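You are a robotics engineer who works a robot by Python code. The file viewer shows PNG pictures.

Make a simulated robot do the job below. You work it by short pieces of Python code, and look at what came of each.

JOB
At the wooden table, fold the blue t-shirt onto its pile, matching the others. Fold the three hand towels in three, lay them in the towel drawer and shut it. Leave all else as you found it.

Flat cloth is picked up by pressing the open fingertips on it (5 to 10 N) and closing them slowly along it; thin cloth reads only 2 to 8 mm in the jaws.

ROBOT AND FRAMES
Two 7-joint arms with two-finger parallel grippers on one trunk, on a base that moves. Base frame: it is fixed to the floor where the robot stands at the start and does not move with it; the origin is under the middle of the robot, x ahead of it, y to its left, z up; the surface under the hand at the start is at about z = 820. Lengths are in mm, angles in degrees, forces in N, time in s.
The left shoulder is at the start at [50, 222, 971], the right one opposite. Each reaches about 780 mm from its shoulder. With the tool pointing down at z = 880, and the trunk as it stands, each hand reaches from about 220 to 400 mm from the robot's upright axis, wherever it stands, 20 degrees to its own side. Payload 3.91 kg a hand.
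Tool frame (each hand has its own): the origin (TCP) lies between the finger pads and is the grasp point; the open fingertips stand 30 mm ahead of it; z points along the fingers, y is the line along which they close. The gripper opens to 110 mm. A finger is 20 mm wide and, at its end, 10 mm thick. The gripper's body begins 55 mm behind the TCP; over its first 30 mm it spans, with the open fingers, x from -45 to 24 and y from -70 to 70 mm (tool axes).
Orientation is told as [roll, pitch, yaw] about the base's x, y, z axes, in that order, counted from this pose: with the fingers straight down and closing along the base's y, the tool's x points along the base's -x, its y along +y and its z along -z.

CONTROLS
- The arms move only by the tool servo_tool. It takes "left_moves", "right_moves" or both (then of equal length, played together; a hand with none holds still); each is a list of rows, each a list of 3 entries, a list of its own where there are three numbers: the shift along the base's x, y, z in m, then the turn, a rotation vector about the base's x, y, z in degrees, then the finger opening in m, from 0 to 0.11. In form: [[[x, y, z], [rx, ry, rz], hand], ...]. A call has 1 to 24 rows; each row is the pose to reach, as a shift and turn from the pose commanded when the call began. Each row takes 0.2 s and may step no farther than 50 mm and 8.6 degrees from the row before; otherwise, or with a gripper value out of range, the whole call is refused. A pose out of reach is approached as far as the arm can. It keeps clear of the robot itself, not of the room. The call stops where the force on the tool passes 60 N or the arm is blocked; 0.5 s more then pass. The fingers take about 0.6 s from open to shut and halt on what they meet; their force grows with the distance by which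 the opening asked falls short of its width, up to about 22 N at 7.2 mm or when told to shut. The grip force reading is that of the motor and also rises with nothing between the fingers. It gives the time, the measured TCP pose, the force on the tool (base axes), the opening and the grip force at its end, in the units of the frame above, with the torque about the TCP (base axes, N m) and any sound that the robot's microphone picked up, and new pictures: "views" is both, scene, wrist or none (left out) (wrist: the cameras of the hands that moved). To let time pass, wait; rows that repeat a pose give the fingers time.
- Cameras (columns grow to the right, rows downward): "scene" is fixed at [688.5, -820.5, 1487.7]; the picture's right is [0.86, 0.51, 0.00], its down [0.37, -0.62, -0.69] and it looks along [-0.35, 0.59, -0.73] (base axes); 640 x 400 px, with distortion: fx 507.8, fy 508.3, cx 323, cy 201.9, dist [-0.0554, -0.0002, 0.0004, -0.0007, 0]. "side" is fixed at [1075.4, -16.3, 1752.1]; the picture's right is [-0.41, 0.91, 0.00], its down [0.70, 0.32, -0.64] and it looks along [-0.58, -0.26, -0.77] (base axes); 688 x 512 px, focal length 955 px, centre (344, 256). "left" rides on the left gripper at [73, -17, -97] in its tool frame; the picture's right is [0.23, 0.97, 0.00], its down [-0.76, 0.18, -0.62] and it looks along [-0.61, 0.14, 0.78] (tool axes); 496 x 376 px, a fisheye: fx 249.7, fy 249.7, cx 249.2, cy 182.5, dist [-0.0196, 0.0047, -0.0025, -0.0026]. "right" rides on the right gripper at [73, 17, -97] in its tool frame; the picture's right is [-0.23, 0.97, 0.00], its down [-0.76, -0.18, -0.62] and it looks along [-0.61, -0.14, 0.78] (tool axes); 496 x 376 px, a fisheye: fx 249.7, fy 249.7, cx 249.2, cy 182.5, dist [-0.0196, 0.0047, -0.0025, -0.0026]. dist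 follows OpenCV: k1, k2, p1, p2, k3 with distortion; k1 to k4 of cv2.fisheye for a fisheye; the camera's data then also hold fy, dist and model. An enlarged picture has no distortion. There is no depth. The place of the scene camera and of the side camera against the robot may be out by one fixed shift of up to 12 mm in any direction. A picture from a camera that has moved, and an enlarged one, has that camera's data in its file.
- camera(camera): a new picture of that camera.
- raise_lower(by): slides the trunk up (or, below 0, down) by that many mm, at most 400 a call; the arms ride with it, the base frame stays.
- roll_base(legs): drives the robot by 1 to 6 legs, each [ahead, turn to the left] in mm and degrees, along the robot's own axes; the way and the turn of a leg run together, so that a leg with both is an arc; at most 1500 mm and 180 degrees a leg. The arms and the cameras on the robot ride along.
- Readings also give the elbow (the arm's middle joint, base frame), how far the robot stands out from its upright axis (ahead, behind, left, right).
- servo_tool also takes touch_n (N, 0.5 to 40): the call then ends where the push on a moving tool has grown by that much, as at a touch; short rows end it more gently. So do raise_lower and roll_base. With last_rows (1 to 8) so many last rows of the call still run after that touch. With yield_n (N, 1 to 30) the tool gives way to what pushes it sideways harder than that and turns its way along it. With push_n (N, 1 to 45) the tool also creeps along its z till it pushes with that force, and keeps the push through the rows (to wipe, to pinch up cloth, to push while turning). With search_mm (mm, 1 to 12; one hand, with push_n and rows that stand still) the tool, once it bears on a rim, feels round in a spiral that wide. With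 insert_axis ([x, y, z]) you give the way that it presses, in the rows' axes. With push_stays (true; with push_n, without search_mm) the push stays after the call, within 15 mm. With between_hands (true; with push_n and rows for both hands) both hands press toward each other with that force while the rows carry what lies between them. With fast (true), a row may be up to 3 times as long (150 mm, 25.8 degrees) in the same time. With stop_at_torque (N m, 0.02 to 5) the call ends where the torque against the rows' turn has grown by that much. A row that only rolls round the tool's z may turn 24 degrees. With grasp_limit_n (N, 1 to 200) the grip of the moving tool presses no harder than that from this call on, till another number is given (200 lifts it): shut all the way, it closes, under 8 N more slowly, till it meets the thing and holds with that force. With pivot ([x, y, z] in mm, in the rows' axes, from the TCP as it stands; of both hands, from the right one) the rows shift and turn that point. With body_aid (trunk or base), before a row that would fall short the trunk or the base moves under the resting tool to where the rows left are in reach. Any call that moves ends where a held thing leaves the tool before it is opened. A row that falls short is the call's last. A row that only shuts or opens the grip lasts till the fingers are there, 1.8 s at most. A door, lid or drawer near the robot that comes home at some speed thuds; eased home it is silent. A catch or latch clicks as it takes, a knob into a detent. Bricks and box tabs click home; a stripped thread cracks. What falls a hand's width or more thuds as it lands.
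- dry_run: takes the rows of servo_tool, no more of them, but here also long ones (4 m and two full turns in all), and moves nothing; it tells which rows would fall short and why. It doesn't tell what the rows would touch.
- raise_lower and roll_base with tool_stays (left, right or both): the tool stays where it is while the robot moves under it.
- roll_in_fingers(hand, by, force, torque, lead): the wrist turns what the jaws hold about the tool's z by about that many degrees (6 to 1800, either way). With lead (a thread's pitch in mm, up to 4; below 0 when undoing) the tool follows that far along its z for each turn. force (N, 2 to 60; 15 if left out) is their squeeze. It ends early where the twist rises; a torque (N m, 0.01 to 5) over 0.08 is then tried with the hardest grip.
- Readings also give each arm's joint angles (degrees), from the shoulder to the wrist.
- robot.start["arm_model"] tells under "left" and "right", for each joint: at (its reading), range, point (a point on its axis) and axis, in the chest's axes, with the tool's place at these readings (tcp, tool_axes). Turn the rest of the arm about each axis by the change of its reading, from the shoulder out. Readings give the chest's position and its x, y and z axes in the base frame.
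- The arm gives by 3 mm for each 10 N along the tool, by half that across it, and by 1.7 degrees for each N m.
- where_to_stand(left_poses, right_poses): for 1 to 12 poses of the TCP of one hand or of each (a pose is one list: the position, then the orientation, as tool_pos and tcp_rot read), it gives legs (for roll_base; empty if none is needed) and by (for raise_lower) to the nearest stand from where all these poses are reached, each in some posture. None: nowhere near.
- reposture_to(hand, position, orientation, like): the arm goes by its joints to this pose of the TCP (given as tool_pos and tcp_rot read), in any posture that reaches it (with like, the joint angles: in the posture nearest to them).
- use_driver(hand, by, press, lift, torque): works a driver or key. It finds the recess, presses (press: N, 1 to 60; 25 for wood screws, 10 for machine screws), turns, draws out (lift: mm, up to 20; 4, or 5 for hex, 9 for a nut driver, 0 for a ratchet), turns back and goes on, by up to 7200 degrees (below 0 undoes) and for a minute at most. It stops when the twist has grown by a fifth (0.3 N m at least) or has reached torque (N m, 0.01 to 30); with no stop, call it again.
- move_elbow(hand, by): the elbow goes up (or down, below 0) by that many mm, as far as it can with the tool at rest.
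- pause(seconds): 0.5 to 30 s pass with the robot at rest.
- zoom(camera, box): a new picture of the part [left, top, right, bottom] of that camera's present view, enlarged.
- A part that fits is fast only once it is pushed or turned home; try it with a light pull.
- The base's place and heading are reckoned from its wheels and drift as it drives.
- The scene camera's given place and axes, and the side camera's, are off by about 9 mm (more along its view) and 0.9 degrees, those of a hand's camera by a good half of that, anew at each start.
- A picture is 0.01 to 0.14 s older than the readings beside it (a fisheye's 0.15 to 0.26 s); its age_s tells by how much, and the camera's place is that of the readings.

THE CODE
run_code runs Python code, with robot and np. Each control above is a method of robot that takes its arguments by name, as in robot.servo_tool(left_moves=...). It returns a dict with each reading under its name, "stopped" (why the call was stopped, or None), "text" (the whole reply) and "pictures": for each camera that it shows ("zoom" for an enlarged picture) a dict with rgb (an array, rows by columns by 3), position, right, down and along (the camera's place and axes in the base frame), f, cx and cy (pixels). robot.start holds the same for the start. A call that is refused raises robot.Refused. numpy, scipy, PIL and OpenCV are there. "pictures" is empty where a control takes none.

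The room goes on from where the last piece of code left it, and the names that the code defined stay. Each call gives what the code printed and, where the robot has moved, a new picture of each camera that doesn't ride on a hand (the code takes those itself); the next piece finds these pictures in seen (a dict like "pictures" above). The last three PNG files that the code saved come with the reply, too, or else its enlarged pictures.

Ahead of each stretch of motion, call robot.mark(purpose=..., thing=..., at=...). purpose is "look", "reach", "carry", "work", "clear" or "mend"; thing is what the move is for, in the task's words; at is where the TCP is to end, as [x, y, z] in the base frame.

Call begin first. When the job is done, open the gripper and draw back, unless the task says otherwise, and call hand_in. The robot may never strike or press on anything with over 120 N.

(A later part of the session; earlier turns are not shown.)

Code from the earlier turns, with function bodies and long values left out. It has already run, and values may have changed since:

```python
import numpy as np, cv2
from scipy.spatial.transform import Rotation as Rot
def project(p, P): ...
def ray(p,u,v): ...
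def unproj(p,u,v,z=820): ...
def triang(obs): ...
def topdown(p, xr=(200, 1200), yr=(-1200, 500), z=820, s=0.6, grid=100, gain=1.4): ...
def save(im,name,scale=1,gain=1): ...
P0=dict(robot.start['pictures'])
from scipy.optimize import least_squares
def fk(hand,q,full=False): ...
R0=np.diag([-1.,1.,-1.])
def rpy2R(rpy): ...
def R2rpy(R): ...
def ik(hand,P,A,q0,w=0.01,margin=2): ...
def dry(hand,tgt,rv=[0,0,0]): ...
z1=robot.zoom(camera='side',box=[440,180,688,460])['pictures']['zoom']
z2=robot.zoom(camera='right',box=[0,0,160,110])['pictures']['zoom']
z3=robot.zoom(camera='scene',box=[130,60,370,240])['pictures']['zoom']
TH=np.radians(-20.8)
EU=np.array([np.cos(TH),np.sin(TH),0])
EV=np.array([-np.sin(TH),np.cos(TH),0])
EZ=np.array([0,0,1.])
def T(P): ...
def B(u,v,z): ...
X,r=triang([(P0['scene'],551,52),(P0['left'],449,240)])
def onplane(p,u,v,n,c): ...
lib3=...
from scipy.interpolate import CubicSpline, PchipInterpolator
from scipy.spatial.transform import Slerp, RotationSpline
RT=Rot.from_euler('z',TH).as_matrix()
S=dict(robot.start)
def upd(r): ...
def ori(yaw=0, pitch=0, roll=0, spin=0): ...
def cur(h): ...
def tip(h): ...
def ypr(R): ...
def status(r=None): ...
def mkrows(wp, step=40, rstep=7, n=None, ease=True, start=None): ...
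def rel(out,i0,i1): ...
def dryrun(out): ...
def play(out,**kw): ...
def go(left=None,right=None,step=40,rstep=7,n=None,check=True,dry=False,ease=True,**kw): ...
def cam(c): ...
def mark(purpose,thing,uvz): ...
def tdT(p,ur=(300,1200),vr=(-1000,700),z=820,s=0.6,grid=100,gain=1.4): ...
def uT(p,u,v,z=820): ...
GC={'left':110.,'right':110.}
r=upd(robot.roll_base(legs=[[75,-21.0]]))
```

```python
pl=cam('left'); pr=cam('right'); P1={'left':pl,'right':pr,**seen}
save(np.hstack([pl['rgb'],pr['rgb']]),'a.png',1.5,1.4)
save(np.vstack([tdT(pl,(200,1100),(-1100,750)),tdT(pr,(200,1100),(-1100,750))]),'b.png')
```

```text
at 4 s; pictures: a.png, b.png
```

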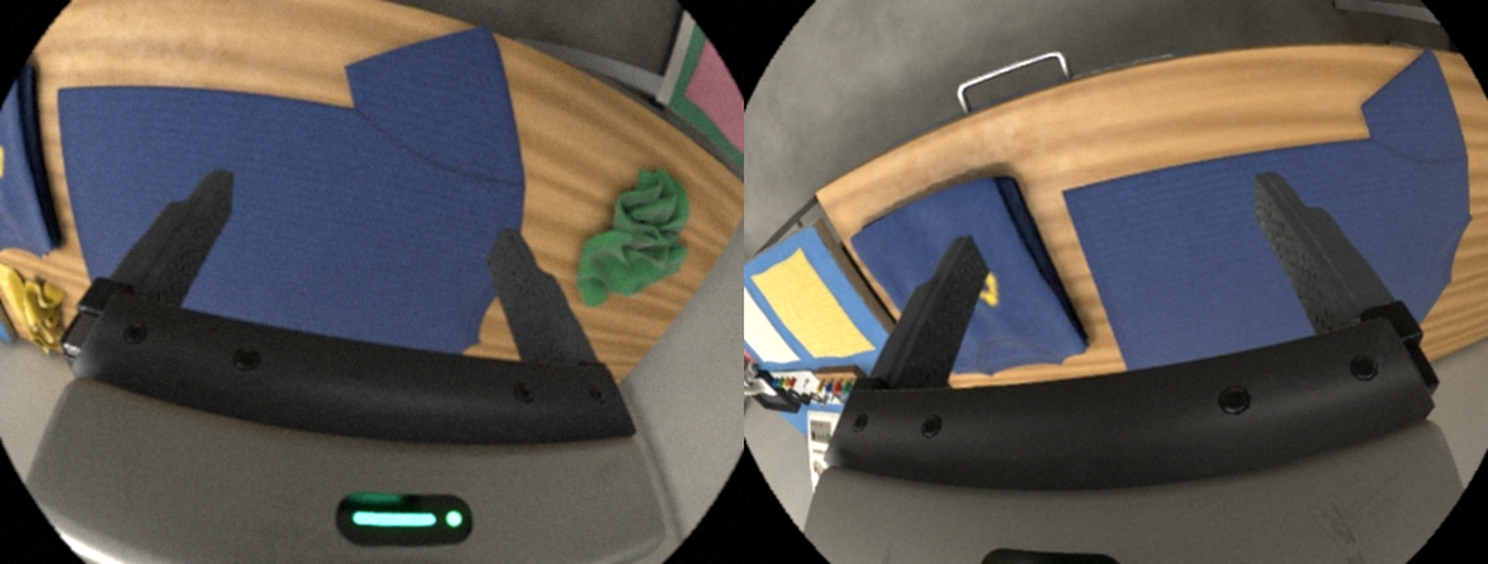

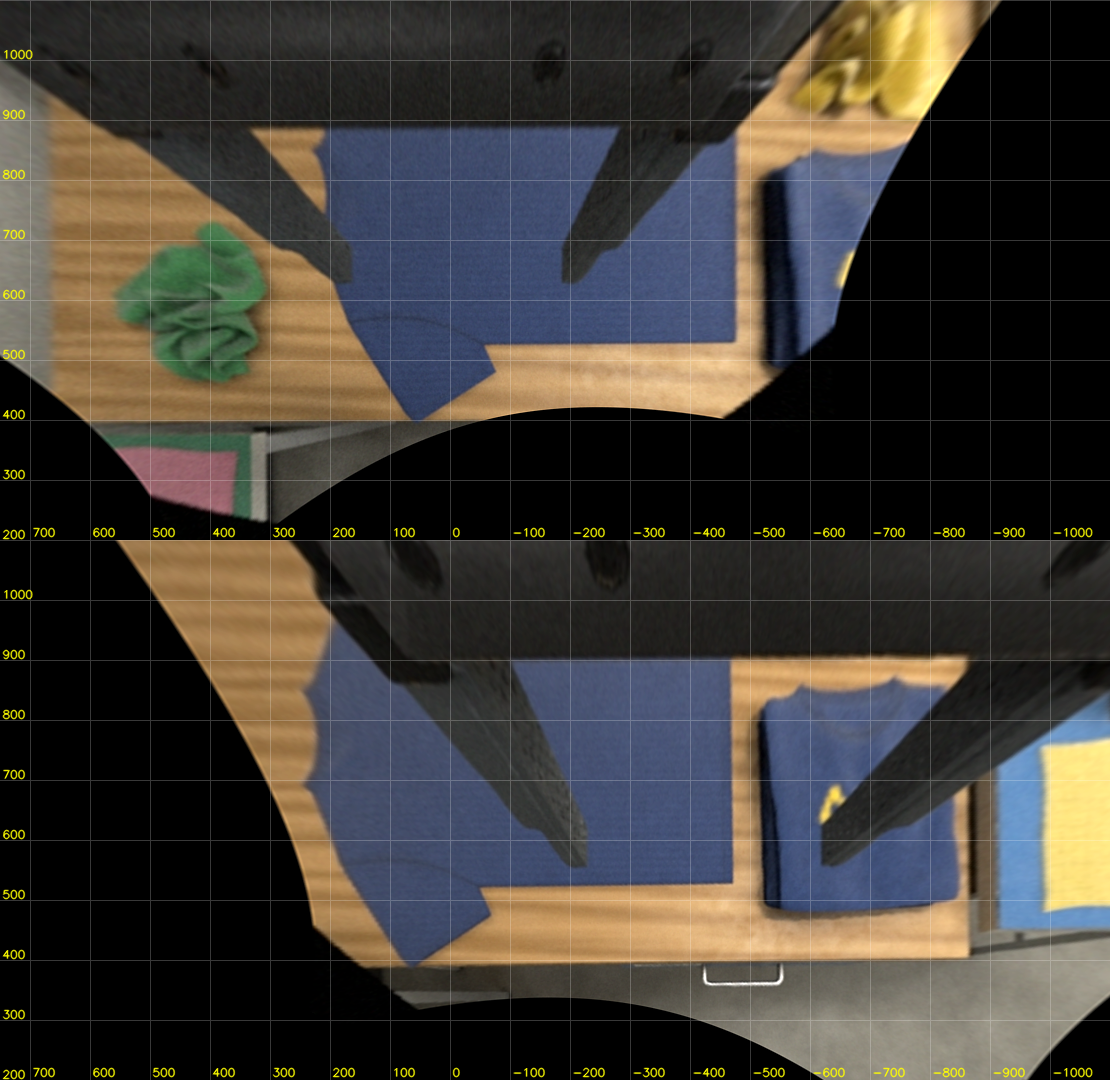

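```python
def toChest(tipuvz,R,chest=None):
    c=np.array(S['chest position']) if chest is None else chest[0]; A=np.array(S['chest axes']).T if chest is None else chest[1]
    tcp=B(*tipuvz)-30*R[:,2]
    return A.T@(tcp-c),A.T@R
def solve(h,tipuvz,R,q0,chest=None,w=0.01):
    P,A=toChest(tipuvz,R,chest); q,ep,er=ik(h,P,A,np.array(q0,float),w); pts=fk(h,q,True)[2]
    return q,ep,er,pts[3]
for q0 in ([60,40,-60,80,80,-60,0],[40,60,-50,90,100,-80,0],[80,50,-80,90,100,-80,0],[30,30,-20,90,120,-80,0]):
    for tp in ((530,-450,1060),(535,-440,820)):
        print(tp,solve('right',tp,ori(0,-28),q0))
```

```text
(530, -450, 1060) (array([ 74.3,  82.6, -47. ,  99. ,  84.9, -90.3,  14.3]), np.float64(0.0013327170356379192), np.float64(8.61371168286971e-05), array([ 104.5, -515.5,   -1.1]))
(535, -440, 820) (array([ 49.1,  84.4, -66.6, 101.5,  71.8, -47.4,  22.8]), np.float64(0.0019176248478705268), np.float64(0.000342194209446783), array([  91. , -516.6,  -25. ]))
(530, -450, 1060) (array([ 63. ,  80.7, -33.6,  99. ,  82.7, -92.9,  14. ]), np.float64(0.0007213230984541554), np.float64(0.00014519779029263498), array([ 110.3, -514.1,  -12. ]))
(535, -440, 820) (array([ 34. ,  83.4, -50. , 101.5,  70.8, -49.2,  22. ]), np.float64(0.0018230852942116224), np.float64(0.00046029737388074806), array([  88.3, -516.1,  -33.8]))
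(530, -450, 1060) (array([ 93.4,  84. , -68.3,  99. ,  87.1, -87.6,  14.5]), np.float64(0.0008655967858671128), np.float64(0.0001308633520307773), array([  98.9, -516.3,   10.4]))
(535, -440, 820) (array([ 68.8,  84.8, -87.8, 101.5,  72.7, -45.5,  23.6]), np.float64(0.001855073414858036), np.float64(0.0004881728118921287), array([  93.9, -516.8,  -16.2]))
(530, -450, 1060) (array([ 50.3,  74.7, -15.4,  99. ,  77. , -99.6,  12.8]), np.float64(0.0008624309770252445), np.float64(0.00024195042044313956), array([ 126.8, -507.9,  -38.6]))
(535, -440, 820) (array([  2.2,  65.6,  -2.5, 101.5,  60.2, -67.2,  12.4]), np.float64(0.002189475847899341), np.float64(0.0004929797747908505), array([  74.7, -493. , -122.7]))
at 4 s; pictures: none, as the robot has not moved
```

```python
def repost(h,tipuvz,R,like=None):
    kw=dict(hand=h,position=[float(x) for x in B(*tipuvz)-30*R[:,2]],orientation=[float(x) for x in R2rpy(R)])
    if like is not None: kw['like']=[float(x) for x in like]
    return upd(robot.reposture_to(**kw))
q,ep,er,el=solve('right',(540,-450,1030),ori(0,-28),[40,62,-15,95,70,-100,10]); print(q,ep,er,el)
mark('reach','blue t-shirt, near hem corner',(526,-450,1056))
r=repost('right',(540,-450,1030),ori(0,-28),q); status(r)
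mark('reach','blue t-shirt, near sleeve',(456,50,1056))
r=go(left=[((470,50,1030),ori(0,-28),70)]); status(r)
pl=cam('left'); pr=cam('right'); P2={'left':pl,'right':pr}
save(np.hstack([pl['rgb'],pr['rgb']]),'a.png',1.5,1.4)
save(np.vstack([tdT(pl,(350,1250),(-1100,750)),tdT(pr,(350,1250),(-1100,750))]),'b.png')
```

```text
[ 40.9  69.6  -6.9  99.2  71.2 -99.5  11.2] 0.0004980523072445718 6.033886568725805e-05 [ 134.4 -500.3  -67.3]
left tip [ 501.6  -39.  1100.8] ypr [0.1 0.  0.1] F [-0.7 -0.2 -0.4] open 110.0 gf 0.0 q [121   0 -95  68 121 -97  68] elb [ 378.4  217.6 1274. ]
right tip [ 540.  -450.  1029.7] ypr [  0.2 -27.9  -0.3] F [ 0.1 -1.   0.6] open 110.0 gf 0.1 q [ 43  73 -12  99  74 -96  12] elb [ 196.6 -492.3 1070. ]
t 6.5 base uv [73.5 13.9] head -0.2 chest [  71.9   13.6 1122.2]
left tip [ 470.3   50.1 1029.9] ypr [  0.1 -27.9  -0.1] F [-2.1 -1.3  0.1] open 69.8 gf 0.1 q [ 128   22 -105  121   92  -76   97] elb [ 348.4  330.3 1292. ]
right tip [ 539.8 -450.3 1029.9] ypr [  0.1 -27.9  -0.3] F [ 0.3 -1.4  0.6] open 110.0 gf 0.1 q [ 43  73 -12  99  74 -96  12] elb [ 196.6 -492.3 1070. ]
t 8.2 base uv [73.5 13.9] head -0.2 chest [  71.9   13.5 1122.1]
at 8 s; pictures: scene, side, a.png, b.png
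```

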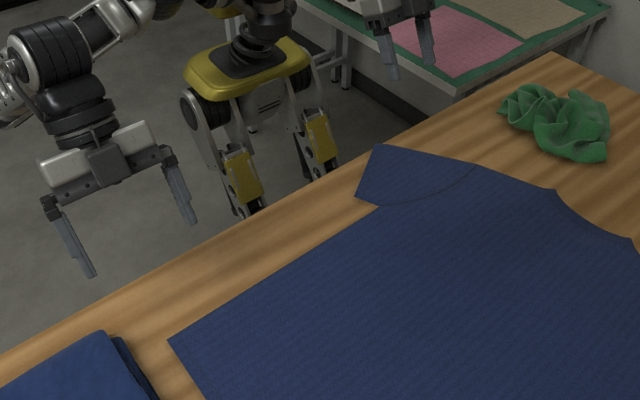

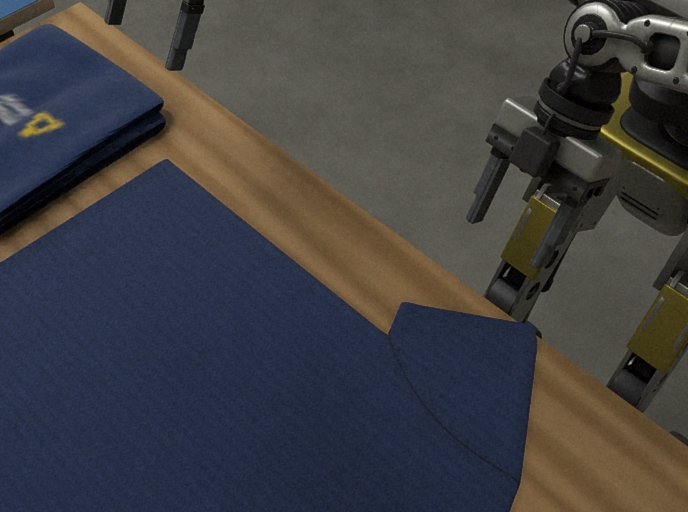

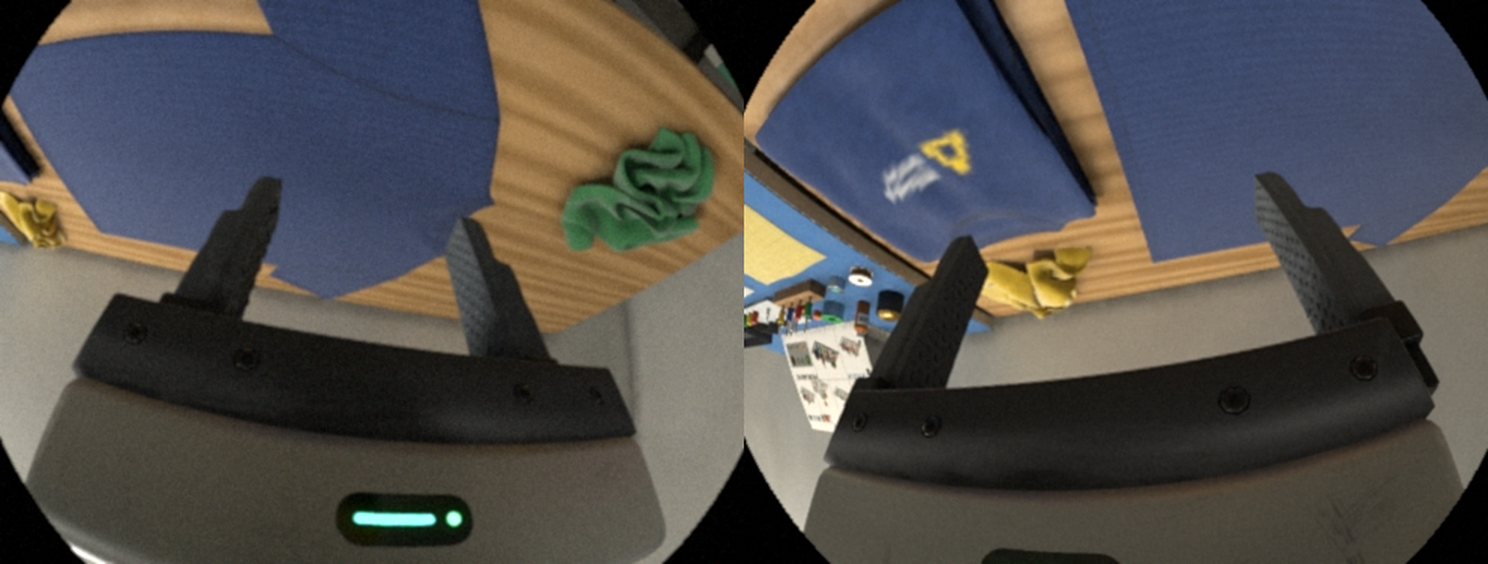

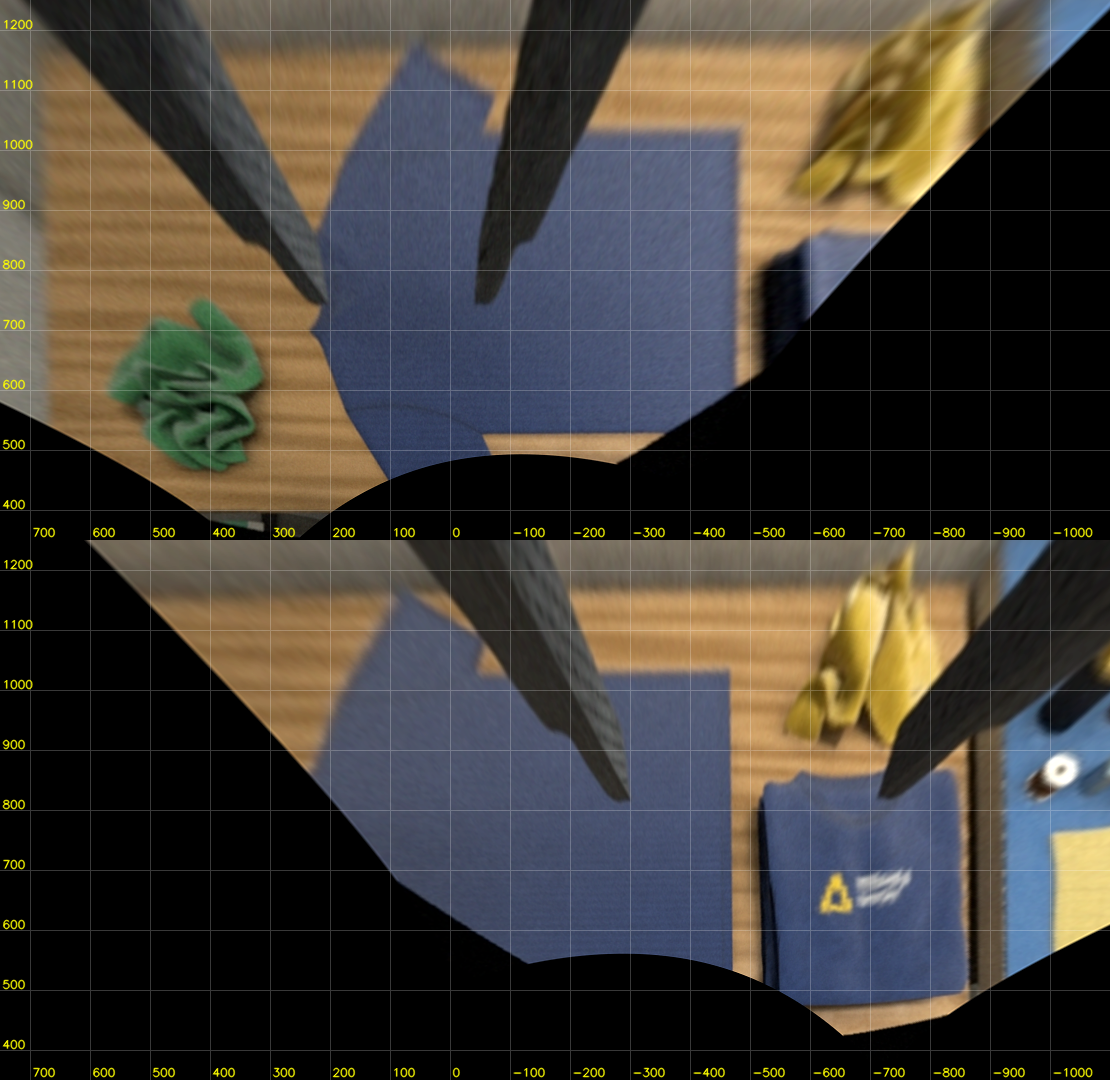

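```python
def zoom(c,box): return robot.zoom(camera=c,box=[int(b) for b in box])['pictures']['zoom']
z1=zoom('left',[360,70,490,180]); z2=zoom('right',[140,150,250,225]); z3=zoom('right',[0,0,250,190])
save(z1['rgb'],'z1.png',1.5,1.6);save(z2['rgb'],'z2.png',1.5,1.1);save(z3['rgb'],'z3.png',1.5,1.5)
```

```text
at 8 s; pictures: z1.png, z2.png, z3.png
```

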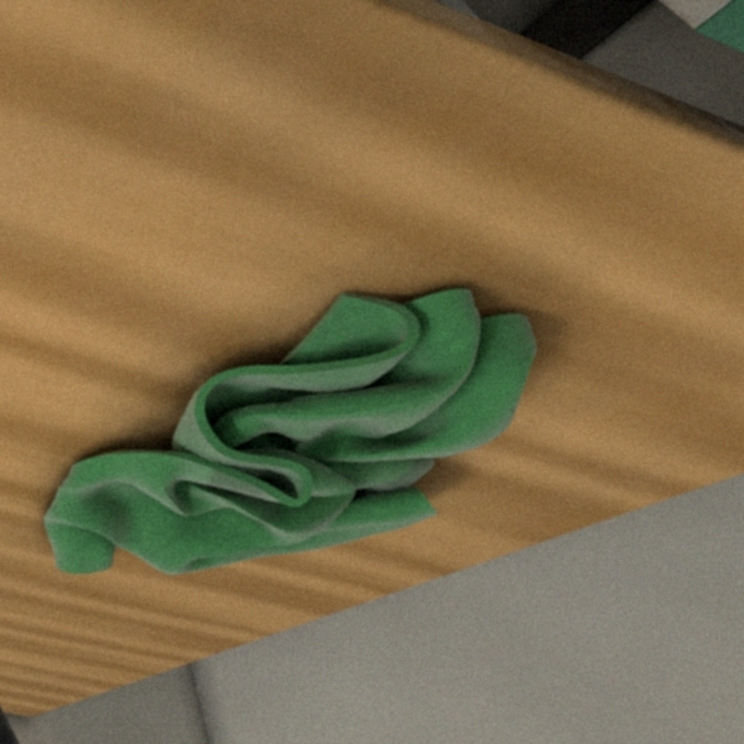

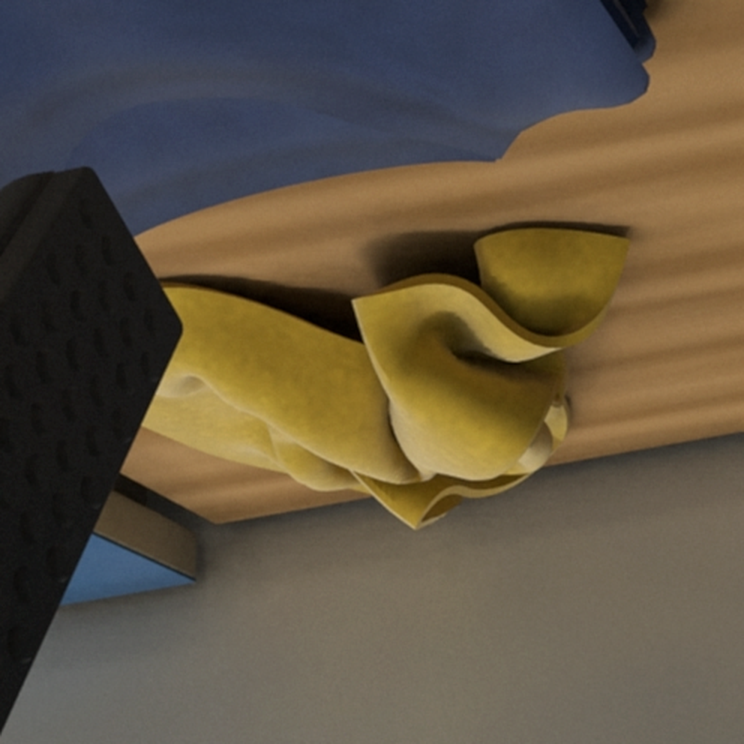

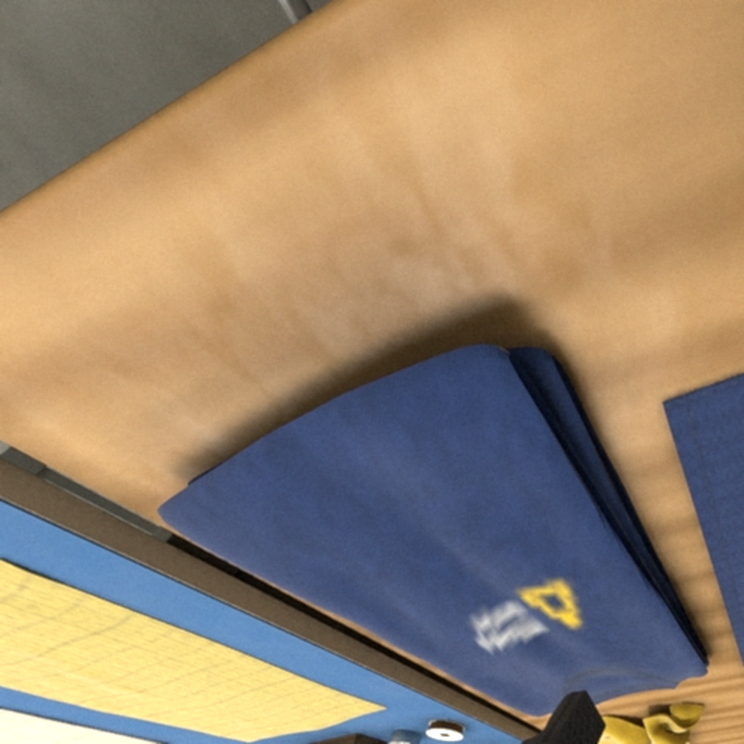

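```python
def fingerpts(h,g=None,state=None):
    st=S if state is None else state
    p=np.array(st[h+'_tool_pos'],float); R=rpy2R(st[h+'_tcp_rot']); g=st[h+'_opening'] if g is None else g
    return [p+R@np.array([x,s*(g/2+t),30]) for s in(-1,1) for x,t in((-10,0),(10,0),(10,10),(-10,10))]
def drawpts(p,pts,gain=1.8,col=(255,0,0),im=None,r=2):
    im=np.clip(p['rgb'].astype(float)*gain,0,255).astype(np.uint8) if im is None else im
    for X in pts:
        u,v,ok=project(p,X)
        if ok: cv2.circle(im,(int(round(u*16)),int(round(v*16))),r*16,col,1,cv2.LINE_AA,4)
    return im
za=zoom('left',[130,80,230,180]); zb=zoom('left',[270,110,370,210]); zc=zoom('right',[90,120,190,220]); zd=zoom('right',[300,80,400,180])
save(np.vstack([np.hstack([drawpts(za,fingerpts('left')),drawpts(zb,fingerpts('left'))]),np.hstack([drawpts(zc,fingerpts('right')),drawpts(zd,fingerpts('right'))])]),'a.png')
ze=zoom('scene',[30,170,230,295]); zf=zoom('side',[440,160,620,294]); zg=zoom('scene',[340,0,500,100]); zh=zoom('side',[80,0,220,104])
fp=fingerpts('left')+fingerpts('right')
save(np.vstack([np.hstack([drawpts(ze,fp),drawpts(zg,fp)]),np.hstack([drawpts(zf,fp)[:,:640],drawpts(zh,fp)[:,:640]])]),'b.png')
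```

```text
at 8 s; pictures: a.png, b.png
```

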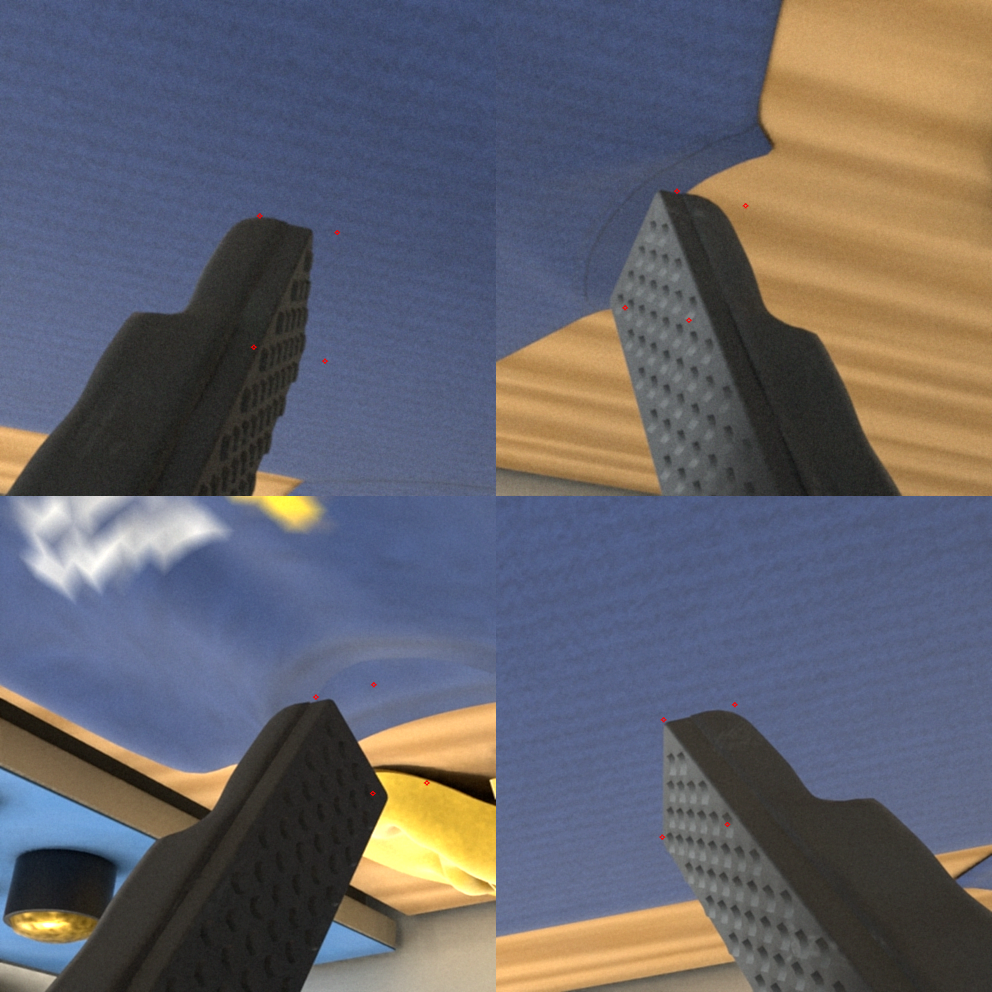

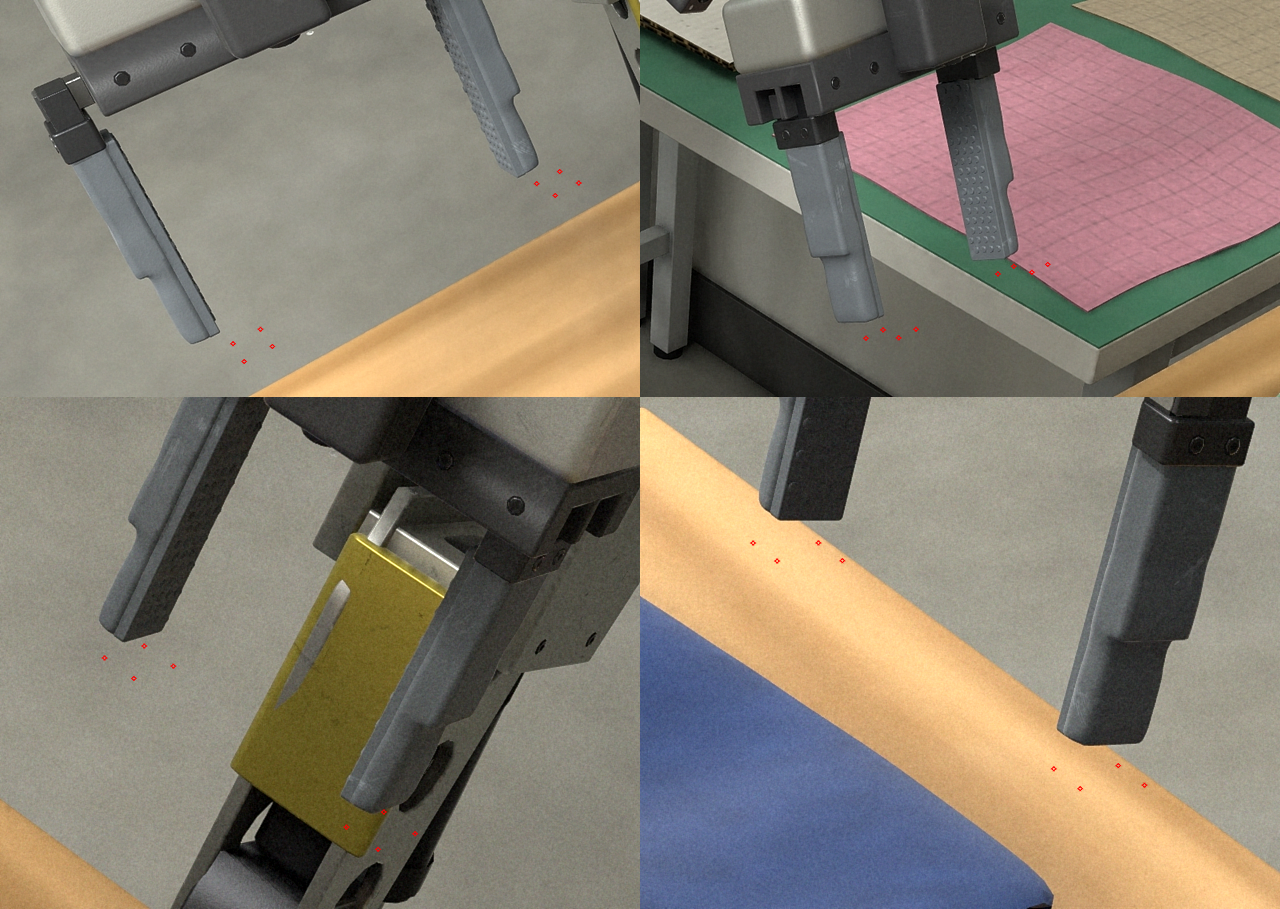

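```python
from scipy.ndimage import map_coordinates, gaussian_filter
V0=dict(hemN=(527,-472),pitN=(524,-52),cN1=(478,-70),cN2=(395,62),shN=(558,170),hemF=(1030,-474),pitF=(1028,-52),cF1=(1085,-68),cF2=(1168,65))
segs=[('hemN','hemF'),('hemN','pitN'),('cN1','cN2'),('cN2','shN'),('hemF','pitF'),('cF1','cF2'),('pitN','cN1')]
views=[('scene',P0['scene'],0),('side',P0['side'],0),('left',P0['left'],0),('right',P0['right'],0),('left',P1['left'],1),('right',P1['right'],1),('left',P2['left'],1),('right',P2['right'],1)]
def edgepts(p,a,b):
    im=gaussian_filter(p['rgb'].astype(float),(0.6,0.6,0)); d=im[...,2]-im[...,0]; sm=im.sum(-1)+1
    a=np.array(a,float);b=np.array(b,float); L=np.linalg.norm(b-a); t=(b-a)/L; nrm=np.array([-t[1],t[0]]); out=[]
    for s in np.arange(18,L-17,12):
        o=np.linspace(-24,24,97); Q=a+s*t+o[:,None]*nrm
        u,v,ok=project(p,Q[:,:1]*EU+Q[:,1:]*EV+820*EZ)
        if not ok.all() or u.min()<3 or v.min()<3 or u.max()>im.shape[1]-4 or v.max()>im.shape[0]-4: continue
        f=map_coordinates(d,[v,u],order=1); g=f/map_coordinates(sm,[v,u],order=1)
        if g[0]>g[-1]: f=f[::-1];g=g[::-1];u=u[::-1];v=v[::-1]
        if not(g[:6].max()<-0.15 and g[-6:].min()>0.10): continue
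        mid=(np.median(f[:10])+np.median(f[-10:]))/2; c=np.where((f[:-1]<mid)&(f[1:]>=mid))[0]
        if len(c)!=1: continue
        i=c[0]; w=(mid-f[i])/(f[i+1]-f[i]); out.append((u[i]+w*(u[i+1]-u[i]),v[i]+w*(v[i+1]-v[i])))
    return out
EO=[]
for vi,(c,p,mv) in enumerate(views):
    for a,b in segs:
        pts=edgepts(p,V0[a],V0[b])
        if pts: EO.append((vi,a,b,np.array([[ray(p,*q)@np.array(p[k]) for k in('right','down','along')] for q in pts])))
print([(e[0],e[1],e[2],len(e[3])) for e in EO])
def fp(h,s,x):
    p,R=cur(h); return p+R@np.array([x,s*S[h+'_opening']/2,30])
FO=[('left',za,fp('left',-1,10),312,230),('left',zb,fp('left',1,10),164,190),('left',zb,fp('left',1,-10),114,303),
('right',zc,fp('right',-1,10),332,203),('right',zc,fp('right',-1,-10),387,301),('right',zd,fp('right',1,10),169,226),('right',zd,fp('right',1,-10),167,342),
('scene',ze,fp('right',-1,-10),219,332),('scene',ze,fp('right',1,-10),519,177),('scene',zg,fp('left',-1,-10),244,317),('scene',zg,fp('left',1,10),332,259),('scene',zg,fp('left',1,-10),365,258),
('side',zf,fp('left',-1,-10),123,244),('side',zf,fp('left',-1,10),161,234),('side',zf,fp('left',1,-10),342,400),('side',zh,fp('right',-1,-10),139,123),('side',zh,fp('right',-1,10),203,123),('side',zh,fp('right',1,-10),417,332)]
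BASEP={'left':P2['left'],'right':P2['right'],'scene':P0['scene'],'side':P0['side']}
def axes(p): return np.array([p['right'],p['down'],p['along']],float).T
FO2=[(c,BASEP[c],X,axes(BASEP[c]).T@ray(z,u,v)) for c,z,X,u,v in FO]
names=list(V0); cams=['scene','side','left','right']
def unpack(x):
    C={c:x[6*i:6*i+6] for i,c in enumerate(cams)}; return C,x[24:27],x[27],{n:x[28+2*i:30+2*i] for i,n in enumerate(names)}
def campose(c,p,C,od=None):
    A=axes(p); o=np.array(p['position'],float)+A@C[c][:3]; A=A@Rot.from_rotvec(np.radians(C[c][3:])).as_matrix()
    if od is not None:
        Rz=Rot.from_euler('z',od[2],degrees=True).as_matrix(); o=Rz@o+np.array([od[0],od[1],0]); A=Rz@A
    return o,A
def res(x):
    C,od,zt,V=unpack(x); r=[]
    for vi,a,b,D in EO:
        c,p,mv=views[vi]; o,A=campose(c,p,C,od if(mv==0 and c in('left','right')) else None)
        n=np.cross(B(*V[a],zt)-o,B(*V[b],zt)-o); n/=np.linalg.norm(n); r.append((D@A.T@n)*p['f']/0.6*min(1,np.sqrt(8/len(D))))
    for c,p,X,d in FO2:
        o,A=campose(c,p,C); w=X-o; dist=np.linalg.norm(w); r.append(np.cross(A@d,w)/(0.4 if c in('left','right') else 1.0))
    for c in cams:
        r.append(C[c][:3]/(10 if c in('scene','side') else 3)); r.append(C[c][3:]/(0.7 if c in('scene','side') else 0.4))
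    r.append(od/np.array([2,2,0.3])); r.append([(zt-822)/5])
    return np.concatenate(r)
x0=np.concatenate([np.zeros(27),[822]]+[V0[n] for n in names]); sol=least_squares(res,x0,loss='soft_l1')
CAL,od,zt,V=unpack(sol.x); np.set_printoptions(precision=2); print(CAL,od,zt,V,np.sqrt(np.mean(sol.fun**2)))
print(sol.fun[-(28+54):-28].reshape(-1,3))
np.set_printoptions(precision=1)
```

```text
[(0, 'hemN', 'hemF', 6), (0, 'hemN', 'pitN', 33), (0, 'cN1', 'cN2', 8), (0, 'cN2', 'shN', 14), (0, 'pitN', 'cN1', 1), (1, 'hemN', 'hemF', 19), (1, 'hemN', 'pitN', 33), (1, 'cN1', 'cN2', 9), (1, 'cN2', 'shN', 14), (1, 'pitN', 'cN1', 1), (2, 'hemN', 'pitN', 13), (2, 'cN1', 'cN2', 8), (2, 'cN2', 'shN', 13), (2, 'hemF', 'pitF', 12), (2, 'pitN', 'cN1', 2), (3, 'hemN', 'hemF', 11), (3, 'hemN', 'pitN', 29), (3, 'cN1', 'cN2', 9), (3, 'cN2', 'shN', 14), (4, 'hemN', 'hemF', 27), (4, 'hemN', 'pitN', 33), (4, 'cN1', 'cN2', 8), (4, 'cN2', 'shN', 13), (4, 'pitN', 'cN1', 2), (5, 'hemN', 'hemF', 30), (5, 'hemN', 'pitN', 33), (5, 'cN1', 'cN2', 10), (5, 'cN2', 'shN', 14), (5, 'pitN', 'cN1', 2), (6, 'hemN', 'hemF', 33), (6, 'hemN', 'pitN', 23), (6, 'cN2', 'shN', 9), (6, 'hemF', 'pitF', 18), (6, 'cF1', 'cF2', 6), (6, 'pitN', 'cN1', 1), (7, 'hemN', 'hemF', 40), (7, 'hemF', 'pitF', 17)]
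{'scene': array([ 6.45,  6.16,  8.08,  0.08,  0.55, -0.41]), 'side': array([ 3.72,  3.31,  0.62, -0.36, -0.13, -0.14]), 'left': array([ 0.39,  0.59, -2.18,  0.01,  0.7 ,  0.03]), 'right': array([ 2.51, -2.46,  7.78, -0.1 ,  0.12,  0.32])} [-1.84 -1.66  0.54] 821.8714811296625 {'hemN': array([ 528.88, -466.28]), 'pitN': array([524.71, -49.12]), 'cN1': array([479.27, -72.52]), 'cN2': array([387.67,  66.9 ]), 'shN': array([490.2 , 133.25]), 'hemF': array([1029.66, -462.22]), 'pitF': array([1011.1 ,  132.39]), 'cF1': array([1080.49,  -62.26]), 'cF2': array([1160.85,   68.02])} 0.4621400341619179
[[ 2.38 -0.45  3.19]
 [-0.78  0.25 -1.15]
 [-0.76 -0.44 -1.44]
 [ 1.53  0.65  0.6 ]
 [ 0.78 -0.76  2.31]
 [ 0.05  1.57 -0.02]
 [-0.37 -1.16 -0.52]
 [ 1.01 -0.25 -0.91]
 [-1.07  0.43  1.02]
 [ 1.27 -0.17 -0.94]
 [-0.77  0.    0.39]
 [-0.37 -0.04  0.11]
 [ 1.17 -0.19 -0.98]
 [ 1.32  0.47 -1.26]
 [-0.65  0.93  0.44]
 [-1.64  0.96  0.82]
 [-1.45  1.09  0.55]
 [-1.93  0.97  1.15]]
at 8 s; pictures: none, as the robot has not moved
```

```python
lib4=r'''
def fixp(c,p,base=None):
    # apply the mount correction; base = the uncorrected full picture of the same camera (for zooms)
    b=p if base is None else base
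    A=axes(b); o=np.array(b['position'],float)+A@CAL[c][:3]; M=A@Rot.from_rotvec(np.radians(CAL[c][3:])).as_matrix()@np.linalg.inv(A)
    q=dict(p); q['position']=o
    for k in('right','down','along'): q[k]=M@np.array(p[k],float)
    if c in('scene','side'):
        Rz=Rot.from_euler('z',ODO[2],degrees=True).as_matrix(); q['position']=Rz@q['position']+B(ODO[0],ODO[1],0)
        for k in('right','down','along'): q[k]=Rz@q[k]
    q['cam']=c
    return q
def cam(c): return fixp(c,robot.camera(camera=c)['pictures'][c])
def zoom(c,box):
    b=robot.camera(camera=c)['pictures'][c] if c in('left','right') else P0[c]
    return fixp(c,robot.zoom(camera=c,box=[int(round(x)) for x in box])['pictures']['zoom'],b)
def zoomat(c,uvz,half=80):
    b=cam(c); X=B(*uvz); u,v,ok=project(b,X); d=np.linalg.norm(X-b['position']); h=half*b['f']/d; H,W=b['rgb'].shape[:2]
    hx=h*(1 if c in('left','right') else W/H); hy=h
    u=np.clip(u,min(hx,W/2),W-min(hx,W/2)); v=np.clip(v,min(hy,H/2),H-min(hy,H/2))
    return zoom(c,[max(0,u-hx),max(0,v-hy),min(W,u+hx),min(H,v+hy)])
def tri(*obs):
    X,r=triang(obs); return T(X),np.round(r,1)
'''
open('lib4.py','w').write(lib4); ODO=np.zeros(3); exec(lib4)
Q1={k:fixp(k,P1[k]) for k in P1}; Q2={k:fixp(k,P2[k]) for k in P2}
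sd=zoom('side',[0,0,260,250]); sc=zoom('scene',[0,290,200,400]); rr=zoom('right',[0,0,250,190])
for z in (860,875):
    ims=[tdT(p,(420,900),(-900,-440),z=z,s=1.0,grid=50,gain=1.8) for p in (sd,Q1['right'],rr)]
    save(np.hstack(ims),'a%d.png'%z)
save(sc['rgb'],'sc.png',1,2)
```

```text
at 8 s; pictures: a860.png, a875.png, sc.png
```

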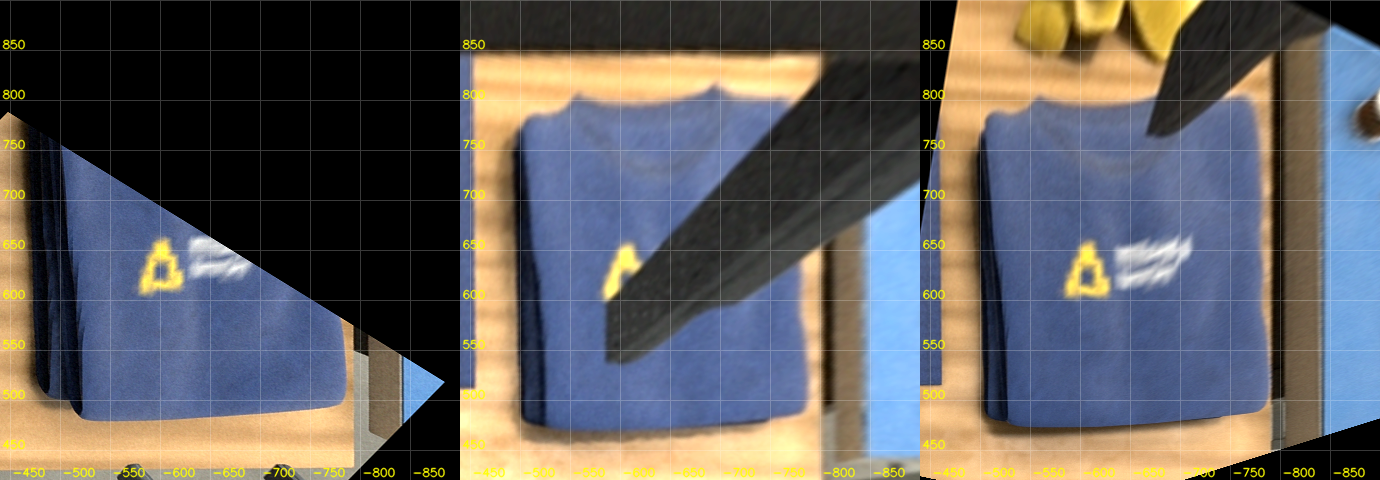

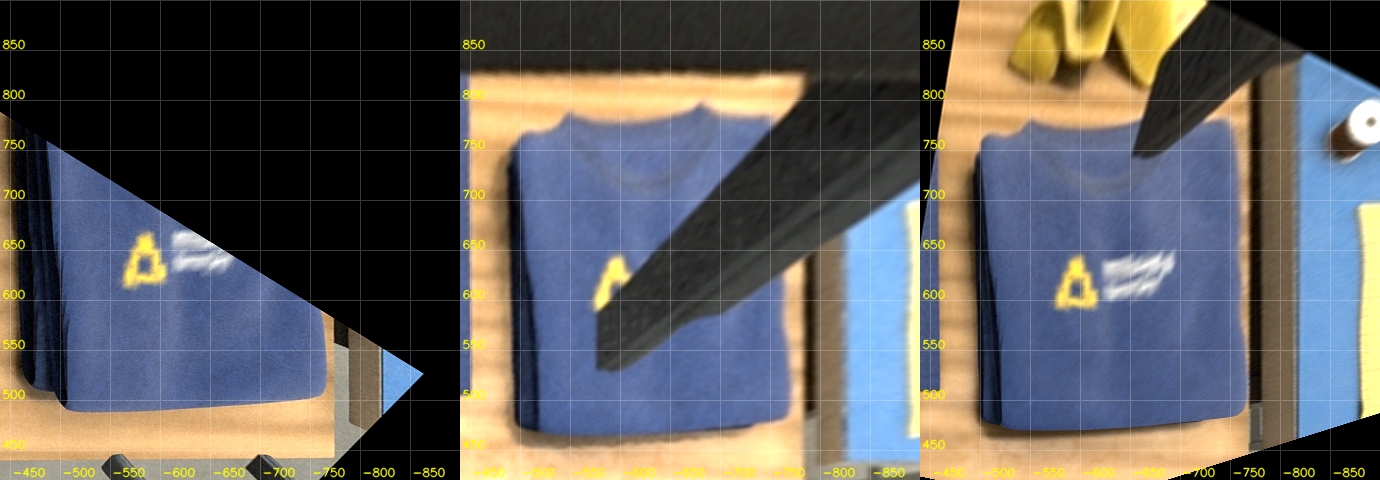

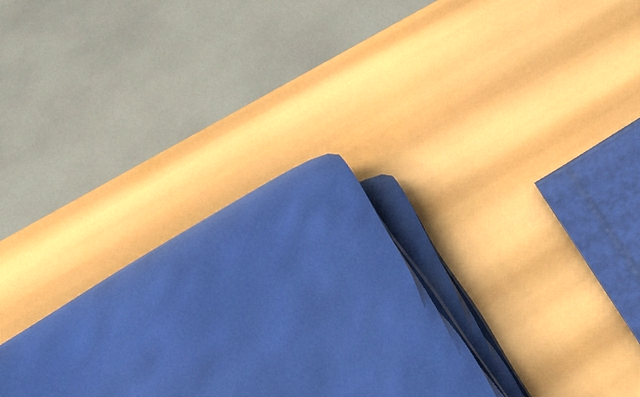

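```python
PT=-22
mark('reach','blue t-shirt, near hem corner and sleeve tip',(533,-431,860))
r=go(left=[((430,53,900),ori(0,PT),48),((428,53,833),None,44)],right=[((545,-431,900),ori(0,PT),50),((545,-431,833),None,46)]); status(r)
pl=cam('left'); pr=cam('right')
save(np.hstack([pl['rgb'],pr['rgb']]),'a.png',1.5,1.4)
```

```text
left tip [427.8  52.7 832.7] ypr [ -0.2 -22.3   0.1] F [-2.  -0.7  0.8] open 44.1 gf 0.1 q [ 106   13 -123  126   63  -67  120] elb [ 406.6  287.1 1193. ]
right tip [ 545.3 -431.   832.7] ypr [ -0.1 -22.    0.2] F [0.4 1.  0.2] open 45.6 gf 0.0 q [ 20  68 -18  98  64 -74  14] elb [ 179.7 -481.6 1016. ]
t 10.2 base uv [73.5 13.9] head -0.2 chest [  71.9   13.6 1121.4]
at 10 s; pictures: scene, side, a.png
```

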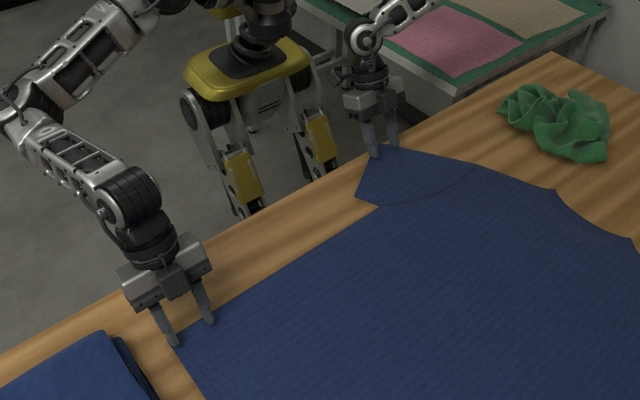

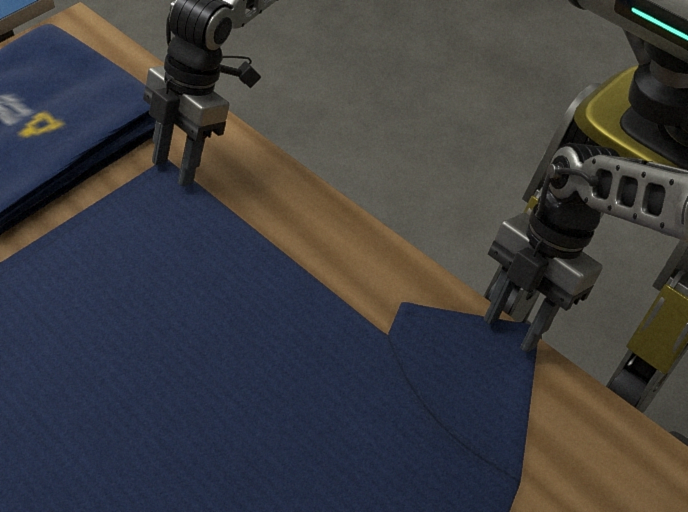

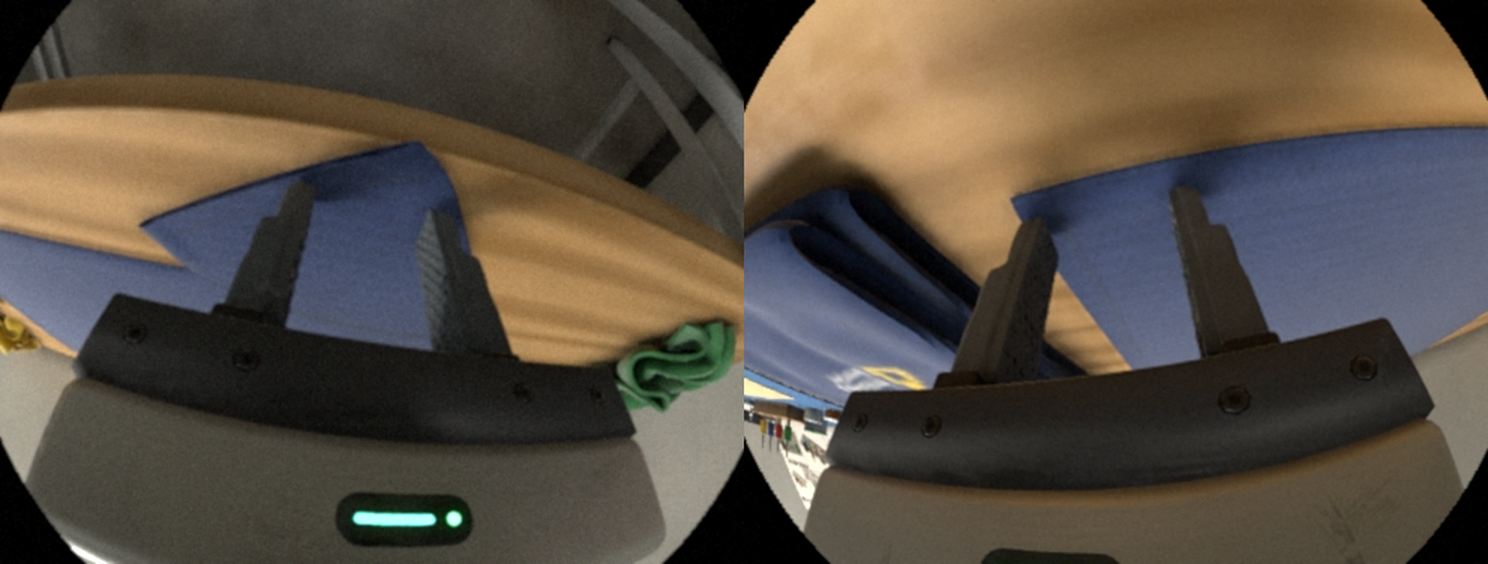

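```python
def pinch(hands,push=7,rows=6,hold=1,shift=None,**kw):
    k={}
    for h in hands:
        g=GC[h]; gs=[g]*hold+list(np.linspace(g,0,rows+1)[1:])+[0]
        d=np.zeros(3) if shift is None or h not in shift else B(*shift[h])/1000
        k[h+'_moves']=[[[float(c) for c in d*(1-x/g)],[0,0,0],float(x)/1000] for x in gs]; GC[h]=0.
    return upd(robot.servo_tool(push_n=push,**k,**kw))
mark('work','blue t-shirt: pinch near hem corner and sleeve tip',(536,-431,852))
r=pinch(['left','right']); status(r); print(r['text'][:300])
pl=cam('left'); pr=cam('right')
save(np.hstack([pl['rgb'],pr['rgb']]),'a.png',1.5,1.4)
a=zoomat('side',tip('left'),70); b=zoomat('scene',tip('right'),70)
save(np.hstack([a['rgb'][:397],b['rgb']]),'b.png',1,1.8)
```

```text
left tip [431.4  52.7 826.3] ypr [ -0.3 -22.5   0.1] F [-0.8 -1.7  4.6] open 0.0 gf 12.5 q [ 105   13 -124  125   62  -67  120] elb [ 408.2  285.6 1187. ]
right tip [ 550.3 -431.5  826.2] ypr [  0.  -22.4  -0. ] F [-0.8  1.4  8.2] open 0.0 gf 12.7 q [ 20  66 -19  96  63 -73  14] elb [ 182.7 -478.3 1010. ]
t 14.3 base uv [73.5 13.9] head -0.2 chest [  71.    14.1 1121.4]
t: 14.3
left_tool_pos: [411.3, -99.9, 854.0]
left_tcp_rot: [0.1, -22.5, -21.1]
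left_wrist_force: [-1.3, -1.3, 4.6]
left_mean force: [-1.4, -0.21, 3.96]
left_moment: [0.0, -0.37, -0.05]
left_opening: 0.0
left_grip_force: 12.5
left_joint angles: [105.1, 12.9, -123.6, 125.1, 62.1, -66.6, 120.0]
left_el
at 14 s; pictures: scene, side, a.png, b.png
```

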